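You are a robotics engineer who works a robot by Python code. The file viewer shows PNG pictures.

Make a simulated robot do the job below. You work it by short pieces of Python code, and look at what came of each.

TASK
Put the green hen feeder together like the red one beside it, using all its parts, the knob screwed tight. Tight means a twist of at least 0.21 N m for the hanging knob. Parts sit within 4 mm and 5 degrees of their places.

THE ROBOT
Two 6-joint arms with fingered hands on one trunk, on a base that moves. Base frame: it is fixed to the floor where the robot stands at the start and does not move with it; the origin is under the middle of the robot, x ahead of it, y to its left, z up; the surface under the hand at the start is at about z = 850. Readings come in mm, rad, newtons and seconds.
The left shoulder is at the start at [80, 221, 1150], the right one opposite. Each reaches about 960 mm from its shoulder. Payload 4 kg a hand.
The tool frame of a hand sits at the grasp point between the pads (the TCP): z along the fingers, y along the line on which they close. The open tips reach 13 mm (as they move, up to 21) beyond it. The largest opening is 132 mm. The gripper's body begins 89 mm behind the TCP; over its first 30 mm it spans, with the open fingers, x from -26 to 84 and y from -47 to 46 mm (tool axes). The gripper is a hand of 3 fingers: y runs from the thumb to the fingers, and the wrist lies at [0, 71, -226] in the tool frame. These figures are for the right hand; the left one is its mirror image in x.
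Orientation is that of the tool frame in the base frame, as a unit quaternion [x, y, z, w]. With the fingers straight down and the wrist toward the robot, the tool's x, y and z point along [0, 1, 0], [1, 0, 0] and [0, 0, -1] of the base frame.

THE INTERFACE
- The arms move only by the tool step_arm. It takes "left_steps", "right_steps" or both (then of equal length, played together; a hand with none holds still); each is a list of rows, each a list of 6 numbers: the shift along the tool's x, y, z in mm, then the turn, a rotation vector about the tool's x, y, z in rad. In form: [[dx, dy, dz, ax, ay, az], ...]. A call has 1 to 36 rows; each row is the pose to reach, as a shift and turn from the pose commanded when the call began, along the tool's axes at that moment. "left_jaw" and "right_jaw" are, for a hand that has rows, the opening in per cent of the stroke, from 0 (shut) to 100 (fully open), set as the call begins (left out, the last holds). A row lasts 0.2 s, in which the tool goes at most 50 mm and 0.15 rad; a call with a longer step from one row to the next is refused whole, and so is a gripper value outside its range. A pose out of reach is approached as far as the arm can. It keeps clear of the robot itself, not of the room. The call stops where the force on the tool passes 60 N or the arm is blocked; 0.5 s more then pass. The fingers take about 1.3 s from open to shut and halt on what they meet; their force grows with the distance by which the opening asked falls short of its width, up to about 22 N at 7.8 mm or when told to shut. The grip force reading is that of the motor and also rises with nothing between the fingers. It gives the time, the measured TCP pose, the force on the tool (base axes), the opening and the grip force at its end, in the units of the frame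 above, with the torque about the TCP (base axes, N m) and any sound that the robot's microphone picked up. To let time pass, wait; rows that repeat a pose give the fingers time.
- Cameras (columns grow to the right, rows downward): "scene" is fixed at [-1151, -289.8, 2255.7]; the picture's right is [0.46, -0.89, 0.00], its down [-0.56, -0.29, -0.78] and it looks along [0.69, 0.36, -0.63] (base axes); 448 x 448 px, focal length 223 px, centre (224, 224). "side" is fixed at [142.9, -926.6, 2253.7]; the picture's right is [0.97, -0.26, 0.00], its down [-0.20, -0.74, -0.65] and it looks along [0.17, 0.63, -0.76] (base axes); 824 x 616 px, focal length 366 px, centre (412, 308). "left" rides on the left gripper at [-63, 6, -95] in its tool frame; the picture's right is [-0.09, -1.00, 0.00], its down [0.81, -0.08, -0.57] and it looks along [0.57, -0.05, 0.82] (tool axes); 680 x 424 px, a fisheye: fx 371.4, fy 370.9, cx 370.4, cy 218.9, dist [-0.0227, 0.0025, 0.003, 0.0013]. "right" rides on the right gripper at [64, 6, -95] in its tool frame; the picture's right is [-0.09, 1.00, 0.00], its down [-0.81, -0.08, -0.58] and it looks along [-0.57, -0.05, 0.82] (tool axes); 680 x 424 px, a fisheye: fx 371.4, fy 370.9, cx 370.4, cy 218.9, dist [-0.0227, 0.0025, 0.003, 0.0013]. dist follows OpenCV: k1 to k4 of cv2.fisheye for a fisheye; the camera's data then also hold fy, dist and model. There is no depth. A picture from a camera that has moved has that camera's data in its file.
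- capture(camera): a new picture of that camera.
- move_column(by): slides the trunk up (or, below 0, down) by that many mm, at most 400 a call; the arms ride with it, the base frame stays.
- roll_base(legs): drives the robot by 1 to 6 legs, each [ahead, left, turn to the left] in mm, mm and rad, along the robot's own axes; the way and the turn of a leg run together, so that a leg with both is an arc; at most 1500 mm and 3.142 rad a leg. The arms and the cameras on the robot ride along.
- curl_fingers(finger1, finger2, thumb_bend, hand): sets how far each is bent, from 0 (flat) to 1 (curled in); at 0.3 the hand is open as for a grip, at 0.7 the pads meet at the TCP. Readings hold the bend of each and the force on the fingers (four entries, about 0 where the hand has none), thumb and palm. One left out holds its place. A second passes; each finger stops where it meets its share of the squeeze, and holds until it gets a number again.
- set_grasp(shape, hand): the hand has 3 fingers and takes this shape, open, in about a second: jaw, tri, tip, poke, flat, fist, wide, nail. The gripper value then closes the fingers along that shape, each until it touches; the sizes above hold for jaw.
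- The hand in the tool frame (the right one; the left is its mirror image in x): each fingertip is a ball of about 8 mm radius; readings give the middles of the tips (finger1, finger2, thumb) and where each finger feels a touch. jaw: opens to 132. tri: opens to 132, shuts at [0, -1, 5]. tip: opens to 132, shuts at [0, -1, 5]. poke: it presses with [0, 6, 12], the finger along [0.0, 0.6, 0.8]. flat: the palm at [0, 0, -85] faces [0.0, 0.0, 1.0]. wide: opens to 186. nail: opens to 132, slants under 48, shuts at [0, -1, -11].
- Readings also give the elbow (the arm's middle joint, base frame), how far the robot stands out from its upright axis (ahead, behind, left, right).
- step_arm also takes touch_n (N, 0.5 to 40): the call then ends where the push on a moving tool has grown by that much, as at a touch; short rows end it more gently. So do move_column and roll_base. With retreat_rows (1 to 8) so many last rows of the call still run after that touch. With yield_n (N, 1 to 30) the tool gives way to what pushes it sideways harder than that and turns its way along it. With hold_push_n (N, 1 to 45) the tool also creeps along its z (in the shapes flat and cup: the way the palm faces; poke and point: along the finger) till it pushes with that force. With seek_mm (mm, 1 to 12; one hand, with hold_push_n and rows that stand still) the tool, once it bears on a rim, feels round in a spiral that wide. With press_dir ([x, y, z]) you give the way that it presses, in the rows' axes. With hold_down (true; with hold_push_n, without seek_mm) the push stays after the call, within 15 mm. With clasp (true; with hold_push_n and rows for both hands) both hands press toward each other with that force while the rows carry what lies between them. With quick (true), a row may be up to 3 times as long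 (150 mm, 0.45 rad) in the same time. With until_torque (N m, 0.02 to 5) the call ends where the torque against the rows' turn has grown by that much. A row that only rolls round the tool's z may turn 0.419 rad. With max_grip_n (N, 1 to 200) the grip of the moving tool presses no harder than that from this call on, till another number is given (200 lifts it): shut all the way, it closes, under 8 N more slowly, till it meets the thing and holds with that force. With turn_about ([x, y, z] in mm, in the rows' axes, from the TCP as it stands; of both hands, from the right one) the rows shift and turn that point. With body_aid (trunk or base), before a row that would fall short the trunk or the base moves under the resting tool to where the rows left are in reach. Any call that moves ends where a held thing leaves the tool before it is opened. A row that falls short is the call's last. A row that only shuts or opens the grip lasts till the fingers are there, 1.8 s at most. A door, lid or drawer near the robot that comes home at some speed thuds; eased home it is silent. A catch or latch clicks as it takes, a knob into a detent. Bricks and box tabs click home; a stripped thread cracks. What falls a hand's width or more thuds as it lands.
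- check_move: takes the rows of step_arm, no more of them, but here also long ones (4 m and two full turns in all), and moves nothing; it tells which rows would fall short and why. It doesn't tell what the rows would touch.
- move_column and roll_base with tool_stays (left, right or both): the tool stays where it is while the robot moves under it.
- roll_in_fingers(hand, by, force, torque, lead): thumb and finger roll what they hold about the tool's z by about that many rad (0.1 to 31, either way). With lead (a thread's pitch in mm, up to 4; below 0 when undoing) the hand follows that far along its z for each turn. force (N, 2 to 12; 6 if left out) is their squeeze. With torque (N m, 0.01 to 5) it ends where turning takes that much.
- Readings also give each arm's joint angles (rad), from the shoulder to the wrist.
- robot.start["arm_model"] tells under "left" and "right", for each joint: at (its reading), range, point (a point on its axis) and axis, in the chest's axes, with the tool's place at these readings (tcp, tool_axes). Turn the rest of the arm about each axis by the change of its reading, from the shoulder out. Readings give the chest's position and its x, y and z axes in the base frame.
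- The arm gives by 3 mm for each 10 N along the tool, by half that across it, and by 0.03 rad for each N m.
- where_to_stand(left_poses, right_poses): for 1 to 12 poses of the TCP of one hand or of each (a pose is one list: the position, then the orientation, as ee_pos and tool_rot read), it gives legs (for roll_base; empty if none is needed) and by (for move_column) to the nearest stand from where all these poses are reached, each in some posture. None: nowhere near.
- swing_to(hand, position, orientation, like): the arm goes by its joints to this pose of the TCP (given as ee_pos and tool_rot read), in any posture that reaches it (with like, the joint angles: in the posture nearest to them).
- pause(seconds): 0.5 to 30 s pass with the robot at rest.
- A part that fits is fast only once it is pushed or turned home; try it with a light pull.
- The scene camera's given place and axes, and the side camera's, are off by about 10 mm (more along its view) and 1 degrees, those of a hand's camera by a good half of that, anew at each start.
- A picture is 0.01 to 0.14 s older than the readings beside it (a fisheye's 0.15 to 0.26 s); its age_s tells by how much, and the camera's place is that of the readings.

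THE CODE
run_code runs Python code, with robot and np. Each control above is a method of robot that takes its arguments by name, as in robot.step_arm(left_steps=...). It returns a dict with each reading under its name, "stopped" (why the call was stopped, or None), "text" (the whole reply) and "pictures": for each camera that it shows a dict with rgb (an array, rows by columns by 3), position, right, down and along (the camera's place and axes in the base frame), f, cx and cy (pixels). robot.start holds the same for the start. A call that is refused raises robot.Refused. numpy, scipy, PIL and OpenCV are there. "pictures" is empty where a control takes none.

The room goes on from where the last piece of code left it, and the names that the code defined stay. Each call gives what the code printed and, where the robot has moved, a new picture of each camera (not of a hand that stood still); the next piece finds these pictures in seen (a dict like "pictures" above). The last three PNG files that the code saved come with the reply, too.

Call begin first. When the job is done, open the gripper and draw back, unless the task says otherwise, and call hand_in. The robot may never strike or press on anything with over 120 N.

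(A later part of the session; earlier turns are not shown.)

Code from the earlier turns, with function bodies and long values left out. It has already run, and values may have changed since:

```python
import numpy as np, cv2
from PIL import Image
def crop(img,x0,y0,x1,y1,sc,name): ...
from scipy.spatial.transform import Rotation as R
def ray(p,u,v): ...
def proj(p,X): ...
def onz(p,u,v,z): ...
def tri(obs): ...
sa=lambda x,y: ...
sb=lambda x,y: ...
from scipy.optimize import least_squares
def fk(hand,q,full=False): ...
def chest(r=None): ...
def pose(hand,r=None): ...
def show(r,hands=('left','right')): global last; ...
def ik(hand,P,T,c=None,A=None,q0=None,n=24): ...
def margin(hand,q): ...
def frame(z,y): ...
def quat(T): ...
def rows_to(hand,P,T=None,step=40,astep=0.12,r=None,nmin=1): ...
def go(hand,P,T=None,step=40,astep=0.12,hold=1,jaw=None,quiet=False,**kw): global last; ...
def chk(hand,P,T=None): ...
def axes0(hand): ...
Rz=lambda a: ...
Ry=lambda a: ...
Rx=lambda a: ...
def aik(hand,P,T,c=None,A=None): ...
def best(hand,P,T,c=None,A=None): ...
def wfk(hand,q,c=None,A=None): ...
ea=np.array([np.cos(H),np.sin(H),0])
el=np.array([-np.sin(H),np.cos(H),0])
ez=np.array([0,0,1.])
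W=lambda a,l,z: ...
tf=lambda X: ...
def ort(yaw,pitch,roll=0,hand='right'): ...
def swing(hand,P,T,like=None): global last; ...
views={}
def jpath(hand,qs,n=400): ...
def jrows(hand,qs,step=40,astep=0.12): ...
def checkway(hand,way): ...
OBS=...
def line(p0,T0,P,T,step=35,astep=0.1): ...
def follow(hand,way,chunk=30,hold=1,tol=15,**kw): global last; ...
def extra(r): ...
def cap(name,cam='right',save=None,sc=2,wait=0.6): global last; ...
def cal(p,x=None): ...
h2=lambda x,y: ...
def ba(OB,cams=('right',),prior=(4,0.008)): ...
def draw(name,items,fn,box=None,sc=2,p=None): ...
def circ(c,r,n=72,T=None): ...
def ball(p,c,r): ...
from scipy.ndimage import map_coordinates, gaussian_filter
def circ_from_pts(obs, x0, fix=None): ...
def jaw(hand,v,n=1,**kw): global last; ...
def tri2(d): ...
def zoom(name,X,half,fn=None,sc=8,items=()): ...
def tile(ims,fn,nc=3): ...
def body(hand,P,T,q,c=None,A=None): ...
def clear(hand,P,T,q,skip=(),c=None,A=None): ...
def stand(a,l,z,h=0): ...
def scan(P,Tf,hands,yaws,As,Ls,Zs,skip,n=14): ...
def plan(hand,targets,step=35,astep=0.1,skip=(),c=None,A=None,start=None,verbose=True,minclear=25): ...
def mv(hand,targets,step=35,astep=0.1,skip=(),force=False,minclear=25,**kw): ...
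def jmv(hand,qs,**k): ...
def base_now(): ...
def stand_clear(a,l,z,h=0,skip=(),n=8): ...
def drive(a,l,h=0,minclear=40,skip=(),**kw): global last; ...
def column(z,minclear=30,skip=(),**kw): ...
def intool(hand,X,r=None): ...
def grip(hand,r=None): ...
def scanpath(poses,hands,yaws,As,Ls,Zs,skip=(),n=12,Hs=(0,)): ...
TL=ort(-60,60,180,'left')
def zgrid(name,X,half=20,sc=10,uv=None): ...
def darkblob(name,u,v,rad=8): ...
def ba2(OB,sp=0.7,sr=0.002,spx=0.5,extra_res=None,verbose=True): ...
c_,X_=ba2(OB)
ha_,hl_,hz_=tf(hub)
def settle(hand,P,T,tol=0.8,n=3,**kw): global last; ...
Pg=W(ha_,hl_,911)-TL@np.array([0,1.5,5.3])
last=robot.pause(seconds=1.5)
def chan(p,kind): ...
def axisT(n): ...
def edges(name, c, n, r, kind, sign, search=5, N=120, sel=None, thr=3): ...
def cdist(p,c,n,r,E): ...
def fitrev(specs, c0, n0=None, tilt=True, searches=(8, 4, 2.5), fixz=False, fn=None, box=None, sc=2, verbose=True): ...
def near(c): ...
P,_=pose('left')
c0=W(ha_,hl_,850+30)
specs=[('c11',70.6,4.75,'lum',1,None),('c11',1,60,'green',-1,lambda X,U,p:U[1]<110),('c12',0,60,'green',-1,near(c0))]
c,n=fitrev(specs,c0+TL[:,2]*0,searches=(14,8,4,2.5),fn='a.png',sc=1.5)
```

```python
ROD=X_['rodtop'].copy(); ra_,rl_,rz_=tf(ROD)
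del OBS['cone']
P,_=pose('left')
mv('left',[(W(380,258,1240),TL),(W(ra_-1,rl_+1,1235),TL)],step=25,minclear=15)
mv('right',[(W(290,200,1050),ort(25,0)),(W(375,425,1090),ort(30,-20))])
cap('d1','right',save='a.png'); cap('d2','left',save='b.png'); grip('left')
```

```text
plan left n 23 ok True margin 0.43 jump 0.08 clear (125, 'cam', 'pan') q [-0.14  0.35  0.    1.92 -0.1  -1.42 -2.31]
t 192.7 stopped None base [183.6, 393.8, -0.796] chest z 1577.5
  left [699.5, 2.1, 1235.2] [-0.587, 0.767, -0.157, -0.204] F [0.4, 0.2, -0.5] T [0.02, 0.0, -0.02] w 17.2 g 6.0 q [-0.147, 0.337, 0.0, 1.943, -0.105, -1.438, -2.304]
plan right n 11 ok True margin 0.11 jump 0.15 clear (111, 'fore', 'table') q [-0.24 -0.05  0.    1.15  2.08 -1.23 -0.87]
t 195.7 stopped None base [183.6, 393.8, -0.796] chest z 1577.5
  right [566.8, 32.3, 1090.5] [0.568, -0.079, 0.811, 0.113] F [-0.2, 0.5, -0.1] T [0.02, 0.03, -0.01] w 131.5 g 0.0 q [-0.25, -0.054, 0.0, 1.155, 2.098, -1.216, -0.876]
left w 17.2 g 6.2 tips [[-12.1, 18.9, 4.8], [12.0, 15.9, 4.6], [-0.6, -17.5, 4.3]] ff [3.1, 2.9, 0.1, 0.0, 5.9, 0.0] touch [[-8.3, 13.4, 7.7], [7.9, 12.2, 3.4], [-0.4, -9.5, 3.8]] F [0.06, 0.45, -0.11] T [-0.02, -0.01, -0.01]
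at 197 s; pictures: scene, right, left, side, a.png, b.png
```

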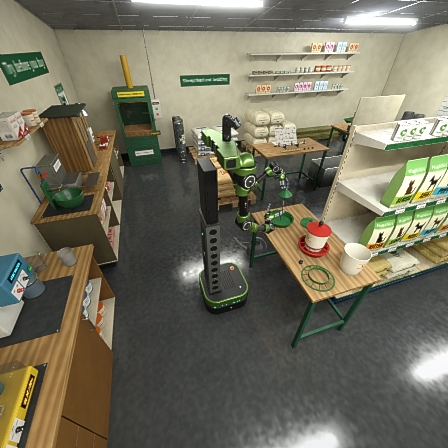

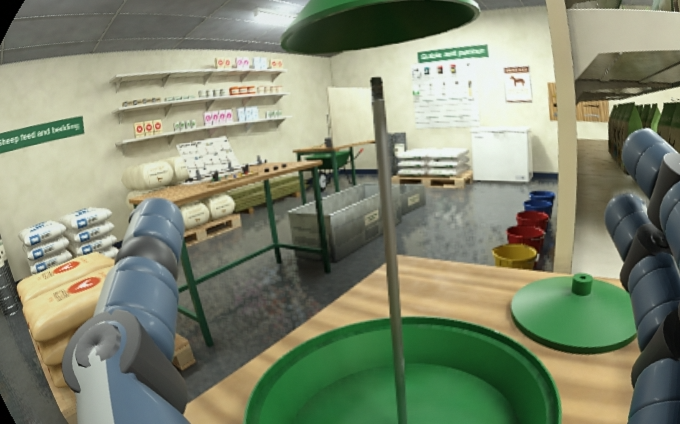

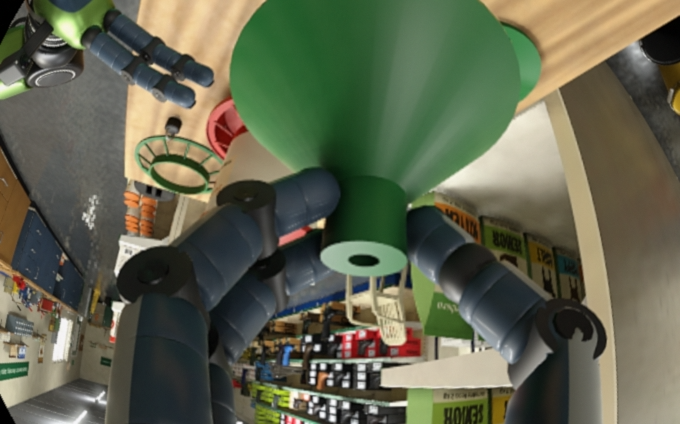

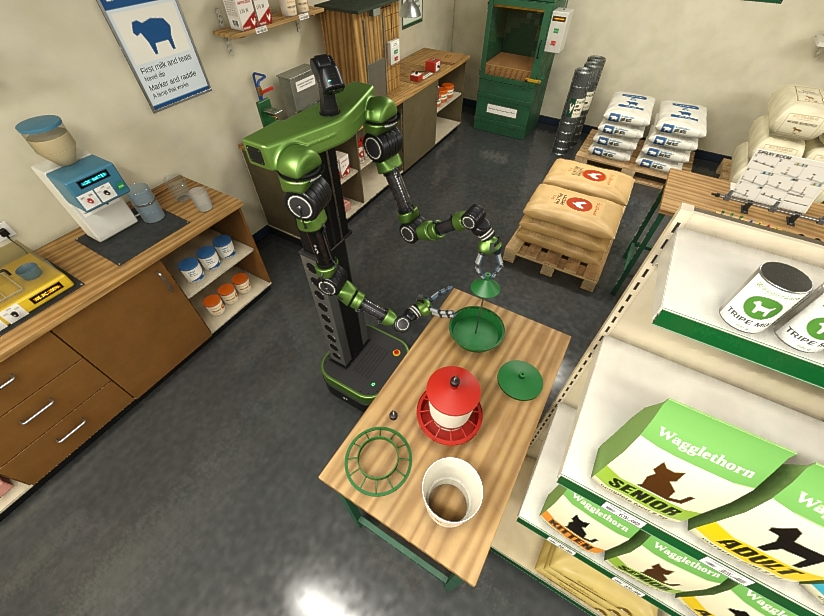

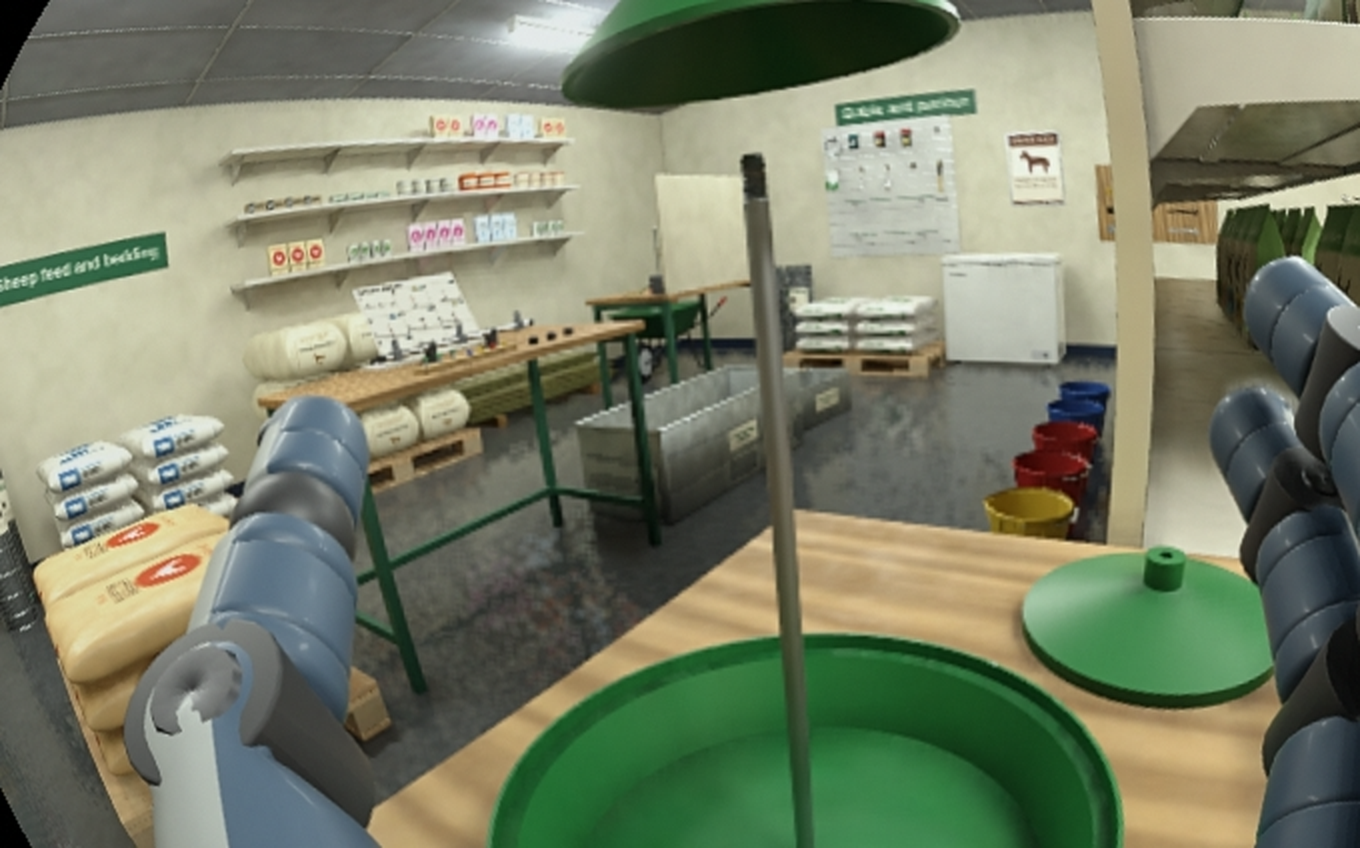

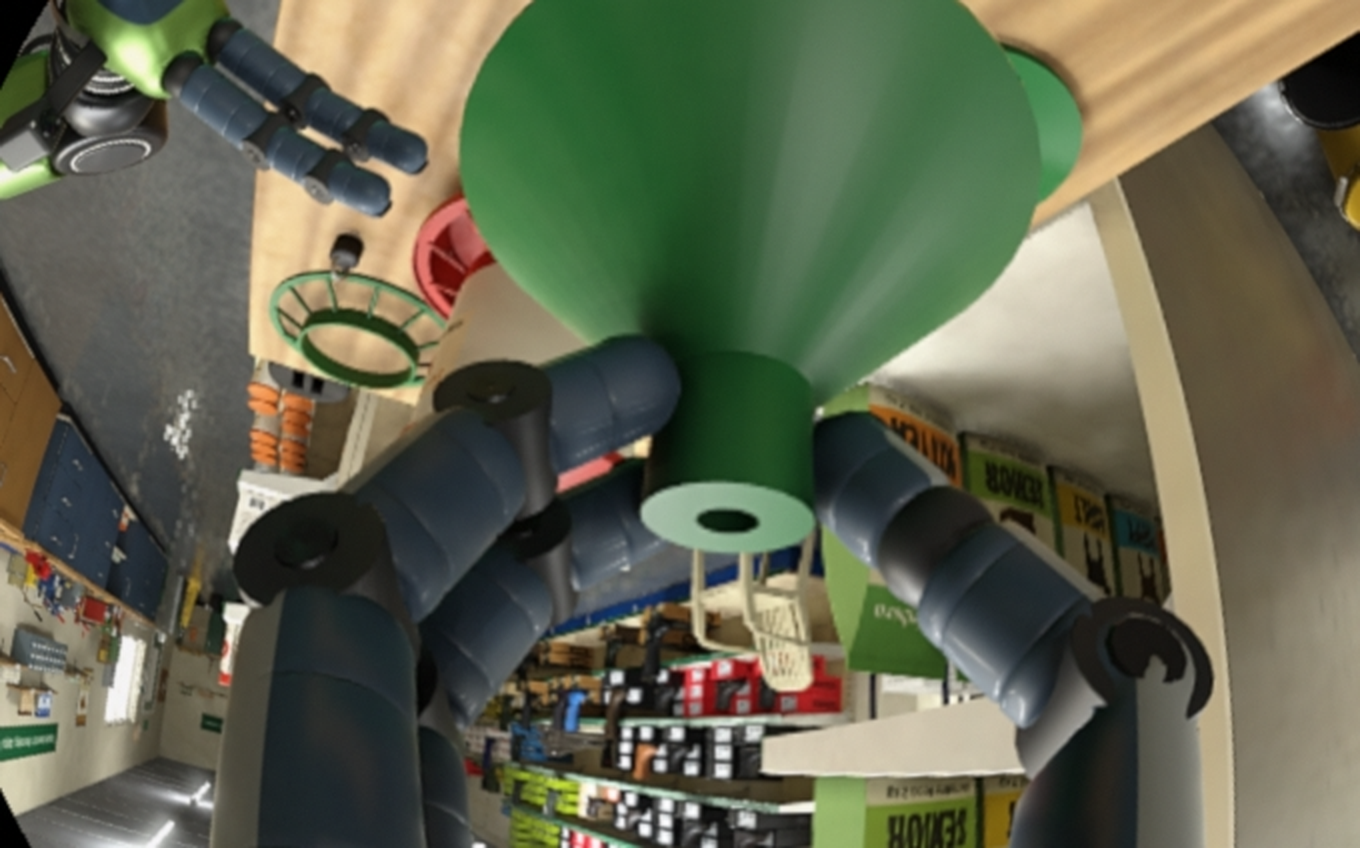

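```python
mv('right',[(W(378,428,1160),ort(30,-24))])
cap('d3','right'); cap('d4','left',wait=0)
P,T_=pose('left'); top=P+T_@np.array([5.5,1.75,-3.15]); n0=T_@np.array([0.44,0.02,-0.9]); n0/=np.linalg.norm(n0)
specs=[('d4',70.6,4.75,'lum',1,None),('d4',1,60,'green',-1,lambda X,U,p:U[1]<110 and U[0]<400),('d1',0,60,'green',-1,lambda X,U,p:(X-top)[:2]@(p['position']-top)[:2]<2000)]
c,n=fitrev(specs,top-n0*70.6,n0,searches=(8,6,4,2.5),fn='a.png',sc=1.5)
print('top',tf(c+n*70.6),'in tool',intool('left',c+n*70.6),'axis in tool',T_.T@n)
it=[(circ(c+n*h,r_,48,axisT(n)),(255,0,255)) for h,r_ in((0,60),(50,13.1),(70.6,13.1))]+[(circ(ROD-ez*k,4,12),(255,255,0)) for k in (0,50,100)]
draw('d3',it,'b.png',box=(220,0,540,300),sc=4)
```

```text
plan right n 2 ok True margin 0.78 jump 0.12 clear (138, 'fore', 'table') q [-0.25 -0.1   0.    1.38  2.07 -1.17 -0.76]
t 198.5 stopped None base [183.6, 393.8, -0.796] chest z 1578.8
  right [568.8, 31.2, 1159.0] [0.538, -0.071, 0.832, 0.114] F [-0.1, -0.7, -0.3] T [0.03, -0.01, 0.04] w 131.5 g 0.0 q [-0.253, -0.11, 0.0, 1.389, 2.072, -1.175, -0.771]
fit c [ 493.87  491.67 1168.87] tilt deg (a,l) [-3.38  4.25] n [120, 18, 63] med res 0.38
top [ 489.71  496.89 1239.16] in tool [ 5.06  1.74 -2.79] axis in tool [ 0.42  0.01 -0.91]
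at 199 s; pictures: scene, right, side, a.png, b.png
```

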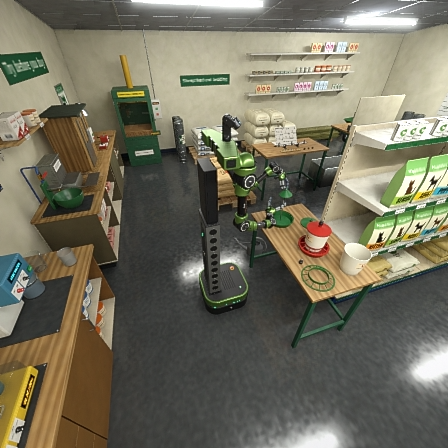

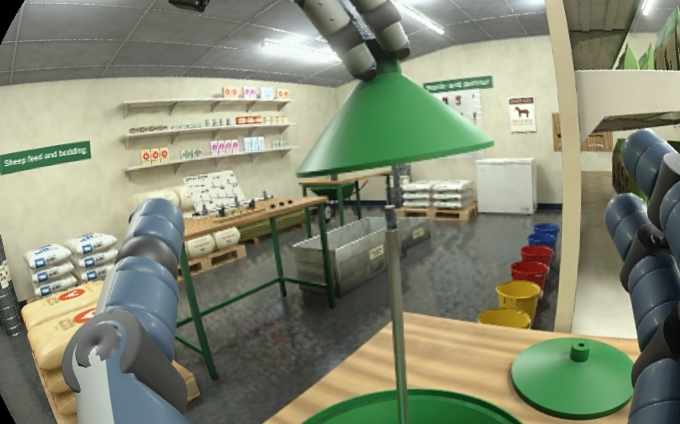

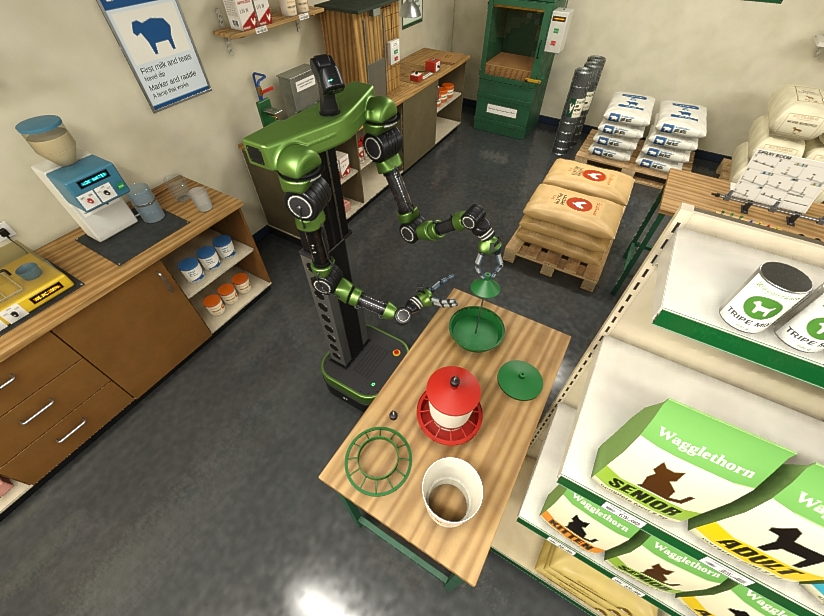

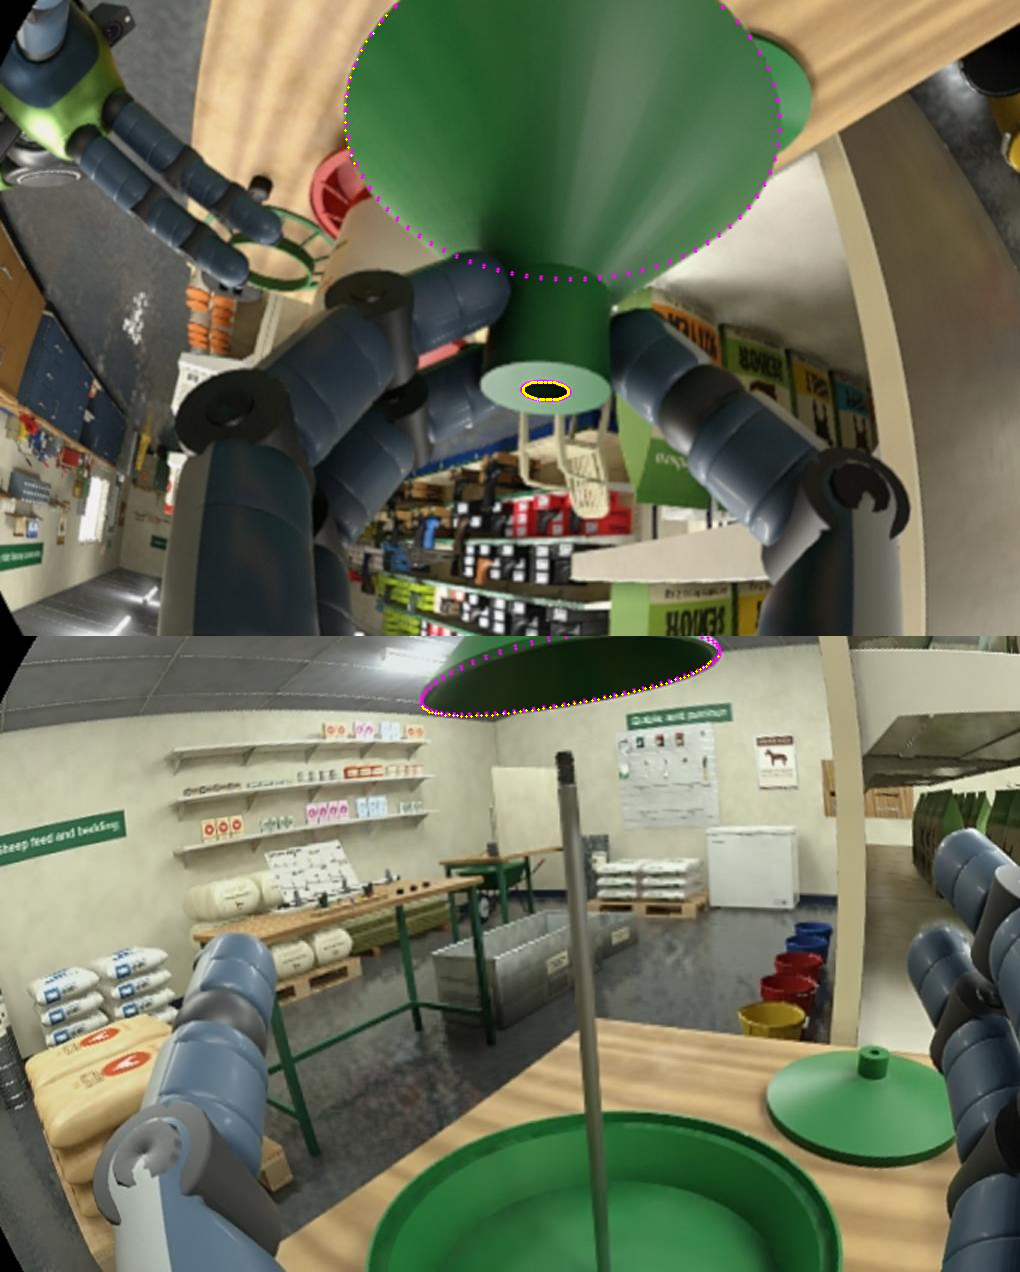

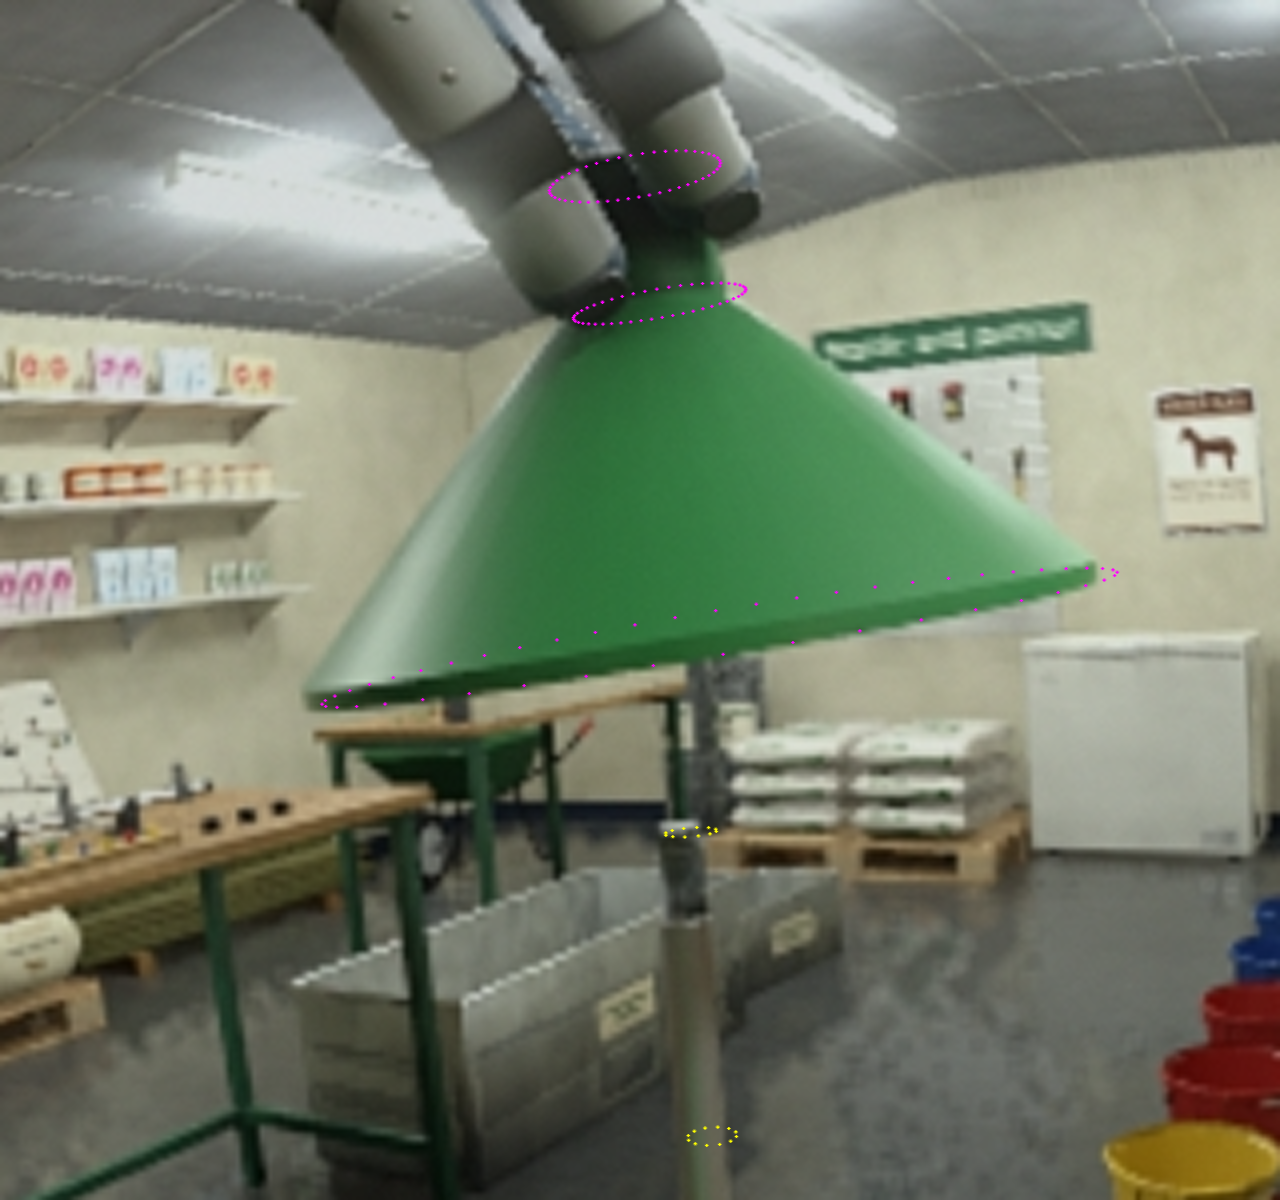

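```python
entry=c+n*50+W(-0.5,0.87,0)*1.5
e_t=intool('left',entry); print('entry in tool',e_t)
TL2=ort(-60,63,180,'left')
def at(z,T): return W(ra_,rl_,z)-T@e_t
mv('left',[(at(1160,TL2),TL2)],step=15,minclear=10); settle('left',at(1160,TL2),TL2)
cap('d5','right'); crop(views['d5']['rgb'],220,40,540,340,4,'a.png')
r=mv('left',[(at(1105,TL2),TL2)],step=3,minclear=5,touch_n=2.5); print(extra(r)); grip('left')
cap('d6','left',save='b.png'); cap('d7','right',wait=0)
```

```text
entry in tool [-4.86  1.45 15.16]
plan left n 4 ok True margin 0.61 jump 0.04 clear (104, 'cam', 'rod') q [-0.16  0.29  0.    1.82 -0.14 -1.3  -2.31]
t 200.4 stopped None base [183.6, 393.8, -0.796] chest z 1578.8
  left [699.8, 1.4, 1175.8] [-0.588, 0.775, -0.139, -0.187] F [0.7, -0.2, 0.1] T [0.01, 0.0, -0.02] w 17.2 g 6.3 q [-0.161, 0.286, 0.0, 1.841, -0.138, -1.319, -2.309]
settle err [ 1.42 -0.1  -0.41] [-0.03  0.33  0.15]
plan left n 19 ok True margin 0.70 jump 0.02 clear (64, 'palm', 'rod') q [-0.16  0.24  0.    1.73 -0.15 -1.16 -2.28]
t 209.0 stopped None base [183.6, 393.8, -0.796] chest z 1578.8
  left [700.6, 1.2, 1120.8] [-0.591, 0.772, -0.143, -0.184] F [0.0, -0.5, -1.2] T [-0.02, 0.0, 0.02] w 17.2 g 6.3 q [-0.164, 0.232, 0.0, 1.747, -0.159, -1.169, -2.278]
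["left joints allow a turn about the tool's z of: [0.524, -1.396]"]
left w 17.2 g 6.3 tips [[-12.1, 18.9, 4.8], [12.0, 15.9, 4.6], [-0.6, -17.5, 4.3]] ff [3.2, 3.1, 0.0, 0.0, 5.9, 0.1] touch [[-7.1, 13.4, 6.6], [8.2, 11.8, 2.5], [0.0, -10.0, 3.9]] F [0.0, -0.5, -1.2] T [-0.02, 0.0, 0.02]
at 210 s; pictures: scene, left, side, a.png, b.png
```

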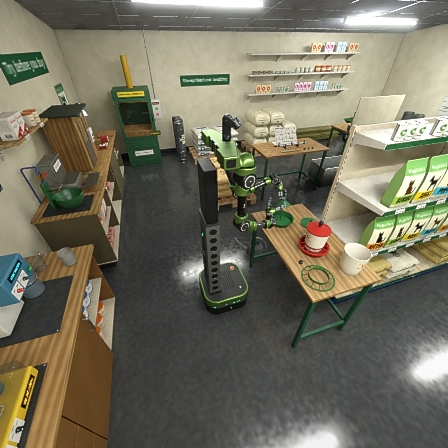

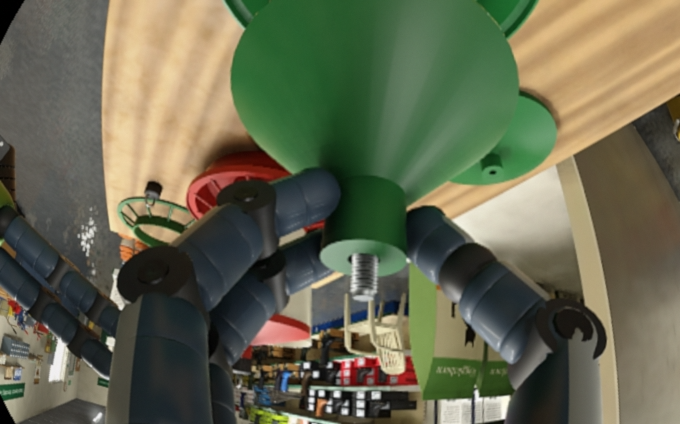

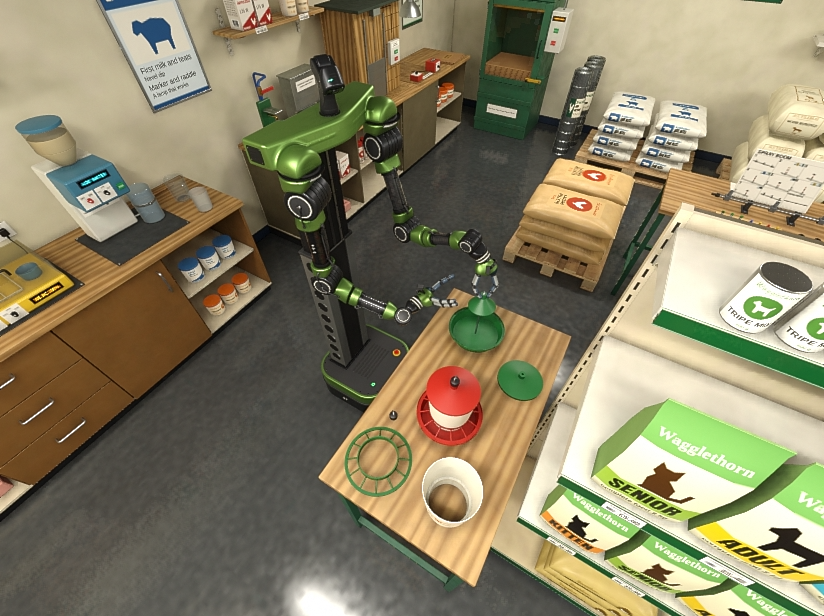

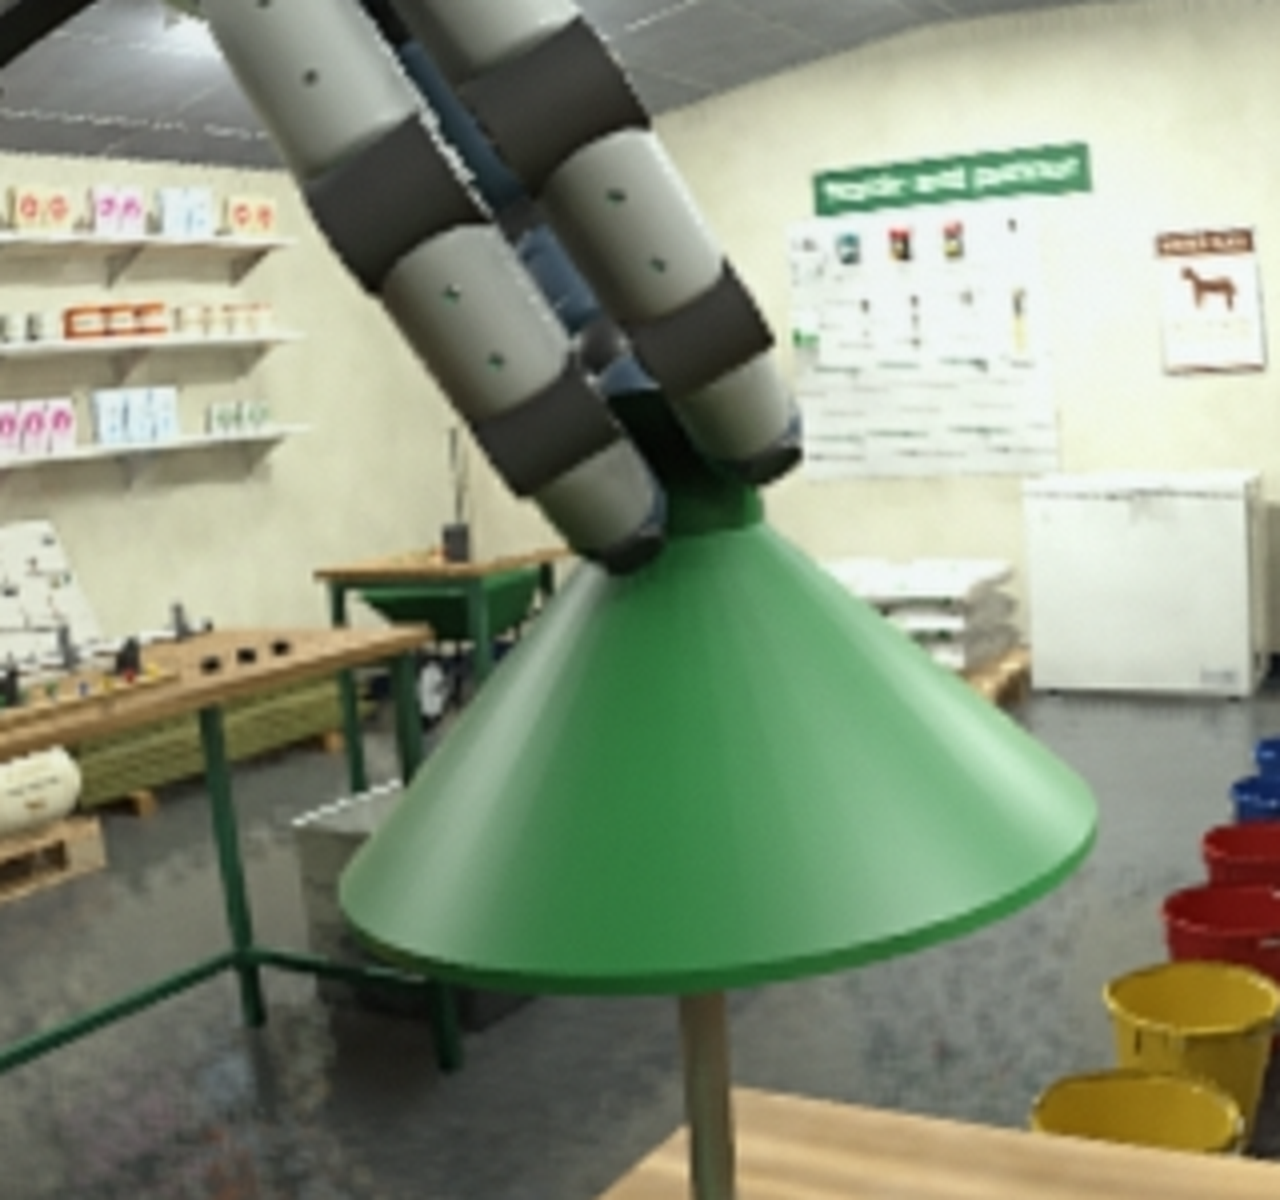

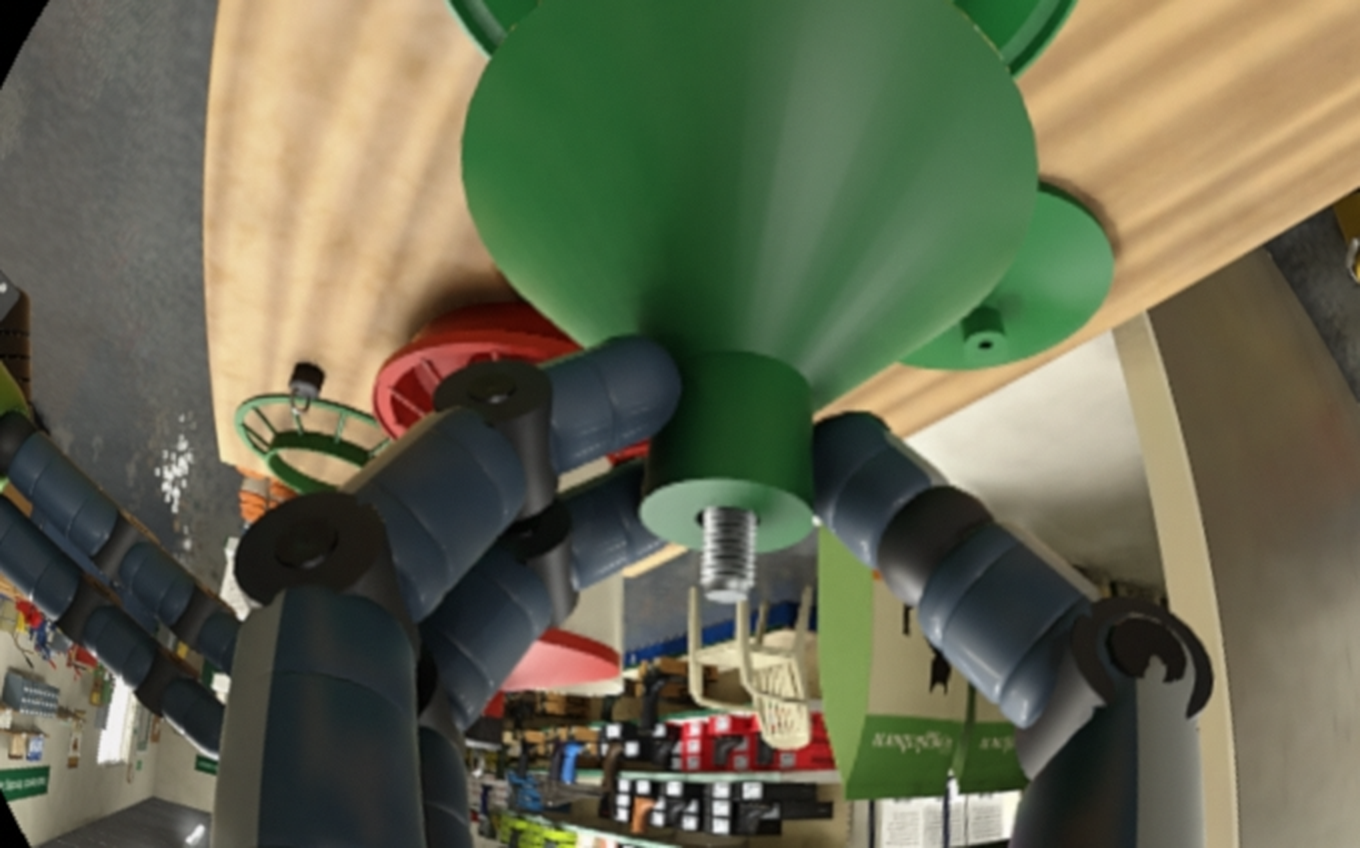

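```python
mv('right',[(W(320,270,1060),ort(40,-15))])
P,T_=pose('left'); hc=np.array([0.2,1.6,6.0]); Hc=P+T_@hc; print(tf(Hc))
xy=np.array([ra_+0.3,rl_+0.2])
at2=lambda z,T:W(xy[0],xy[1],z)-T@hc
r=mv('left',[(at2(1100,TL),TL),(at2(1030,TL),TL)],step=5,astep=0.02,minclear=5,touch_n=3); print(extra(r)); grip('left')
cap('d8','right',save='a.png')
```

```text
plan right n 6 ok True margin 0.14 jump 0.12 clear (111, 'fore', 'table') q [ 0.38 -0.07  0.    1.13  1.64 -1.86 -0.65]
t 211.5 stopped None base [183.6, 393.8, -0.796] chest z 1578.8
  right [417.9, -38.4, 1059.7] [0.608, -0.029, 0.792, 0.037] F [-0.2, -0.2, 0.4] T [0.01, 0.04, 0.02] w 131.5 g 0.2 q [0.384, -0.075, 0.0, 1.136, 1.639, -1.866, -0.649]
[ 490.29  496.97 1116.04]
plan left n 18 ok True margin 0.73 jump 0.03 clear (24, 'palm', 'rod') q [-0.14  0.19  0.    1.53 -0.12 -0.88 -2.25]
t 215.6 stopped None base [183.6, 393.8, -0.796] chest z 1577.7
  left [702.3, 1.1, 1034.7] [-0.584, 0.77, -0.153, -0.205] F [-0.3, 0.3, 0.8] T [0.03, -0.03, 0.04] w 17.3 g 8.7 q [-0.14, 0.178, 0.0, 1.548, -0.12, -0.89, -2.253]
["left joints allow a turn about the tool's z of: [0.349, -5.585]"]
left w 17.3 g 8.7 tips [[-11.7, 16.9, 5.0], [12.0, 15.9, 4.6], [-0.6, -17.5, 4.3]] ff [5.4, 4.4, 0.0, 0.0, 7.9, 0.0] touch [[-8.3, 13.2, 6.8], [7.8, 11.9, 3.8], [-0.7, -9.8, 4.6]] F [-0.3, 0.3, 0.8] T [0.03, -0.03, 0.04]
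at 216 s; pictures: scene, right, left, side, a.png
```

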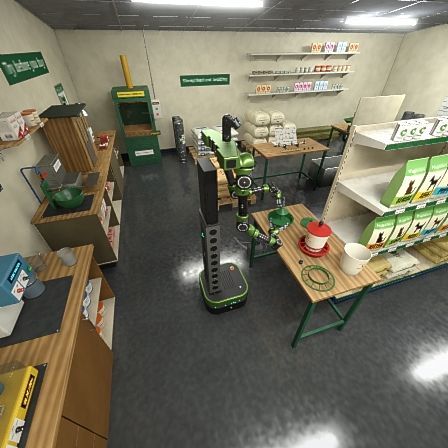

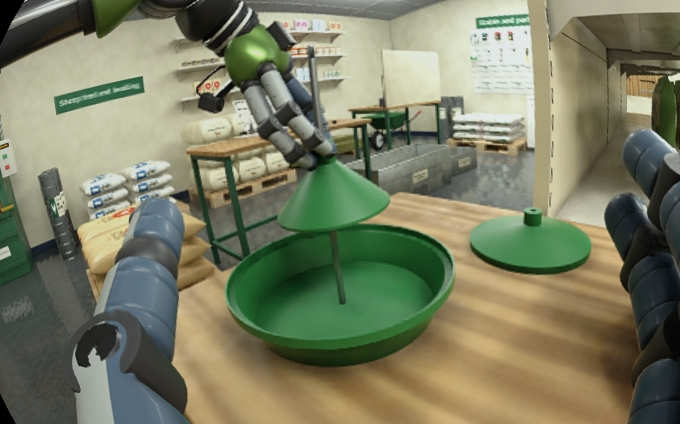

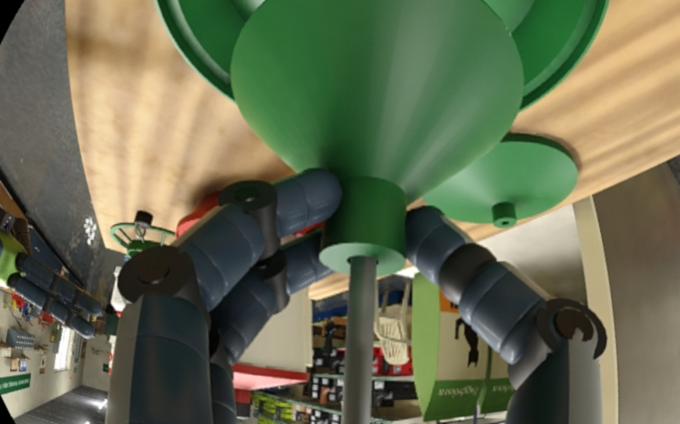

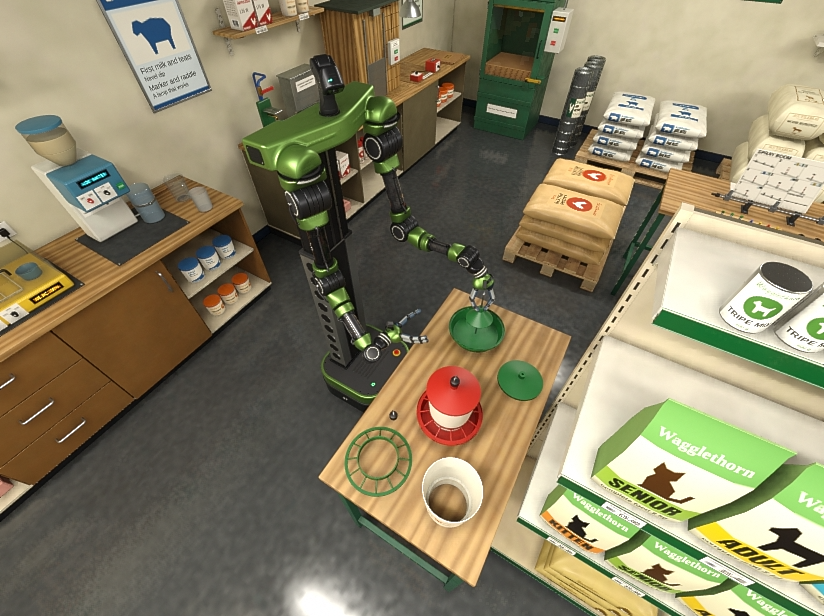

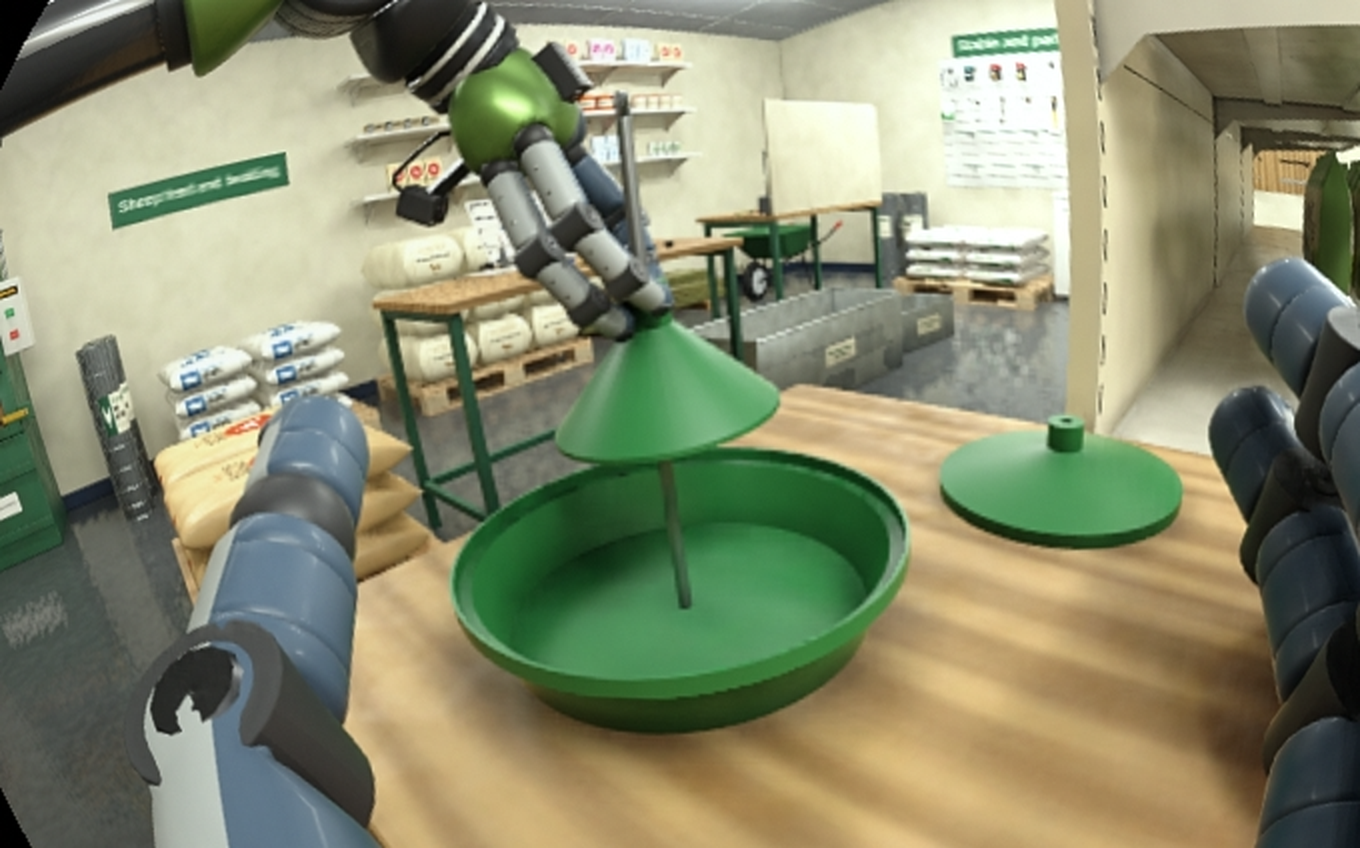

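```python
r=mv('left',[(at2(930,TL),TL)],step=5,minclear=5,touch_n=3,skip=('pan',)); print(extra(r))
if not r['stopped']:
    r=mv('left',[(at2(912,TL),TL)],step=1.5,minclear=5,touch_n=2.5,skip=('pan',)); print(extra(r))
last=robot.pause(seconds=1); grip('left'); P,T_=pose('left'); print(tf(P+T_@hc))
cap('d9','right'); crop(views['d9']['rgb'],200,100,500,380,4,'a.png')
```

```text
plan left n 20 ok True margin 0.75 jump 0.03 clear (23, 'palm', 'rod') q [-0.14  0.22  0.    1.2  -0.17 -0.58 -2.18]
t 220.6 stopped None base [183.6, 393.8, -0.796] chest z 1577.7
  left [702.1, 0.6, 935.8] [-0.584, 0.769, -0.158, -0.206] F [-1.2, -0.4, 1.3] T [0.03, -0.02, 0.02] w 18.1 g 8.6 q [-0.14, 0.206, 0.0, 1.22, -0.169, -0.585, -2.187]
["left joints allow a turn about the tool's z of: [0.349, -3.491]"]
plan left n 13 ok True margin 0.82 jump 0.02 clear (24, 'palm', 'rod') q [-0.14  0.23  0.    1.12 -0.19 -0.52 -2.16]
t 224.0 stopped stopped in row 14 (left hand): the force on the tool changed by as much as was asked; the commanded pose now lies on the row's line, as far along as the tool got base [183.6, 393.8, -0.796] chest z 1577.7
  left [701.1, 2.4, 920.3] [-0.583, 0.77, -0.157, -0.204] F [-0.1, 0.3, 1.2] T [0.12, -0.01, -0.01] w 18.2 g 8.6 q [-0.141, 0.222, 0.0, 1.148, -0.187, -0.534, -2.168]
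["left joints allow a turn about the tool's z of: [0.175, -2.269]", "stopped in row 14 (left hand): the force on the tool changed by as much as was asked; the commanded pose now lies on the row's line, as far along as the tool got"]
["left joints allow a turn about the tool's z of: [0.175, -2.269]", "stopped in row 14 (left hand): the force on the tool changed by as much as was asked; the commanded pose now lies on the row's line, as far along as the tool got"]
left w 19.0 g 6.5 tips [[-11.7, 16.9, 5.0], [12.1, 16.3, 4.9], [-0.1, -17.5, 3.8]] ff [6.2, 5.2, 0.1, 0.1, 6.0, 0.1] touch [[-10.2, 13.5, 10.7], [8.0, 11.5, 3.7], [-0.4, -10.7, 4.6]] F [0.01, 0.1, 0.88] T [0.1, 0.06, 0.04]
[490.1  498.01 915.29]
at 226 s; pictures: scene, left, side, a.png
```

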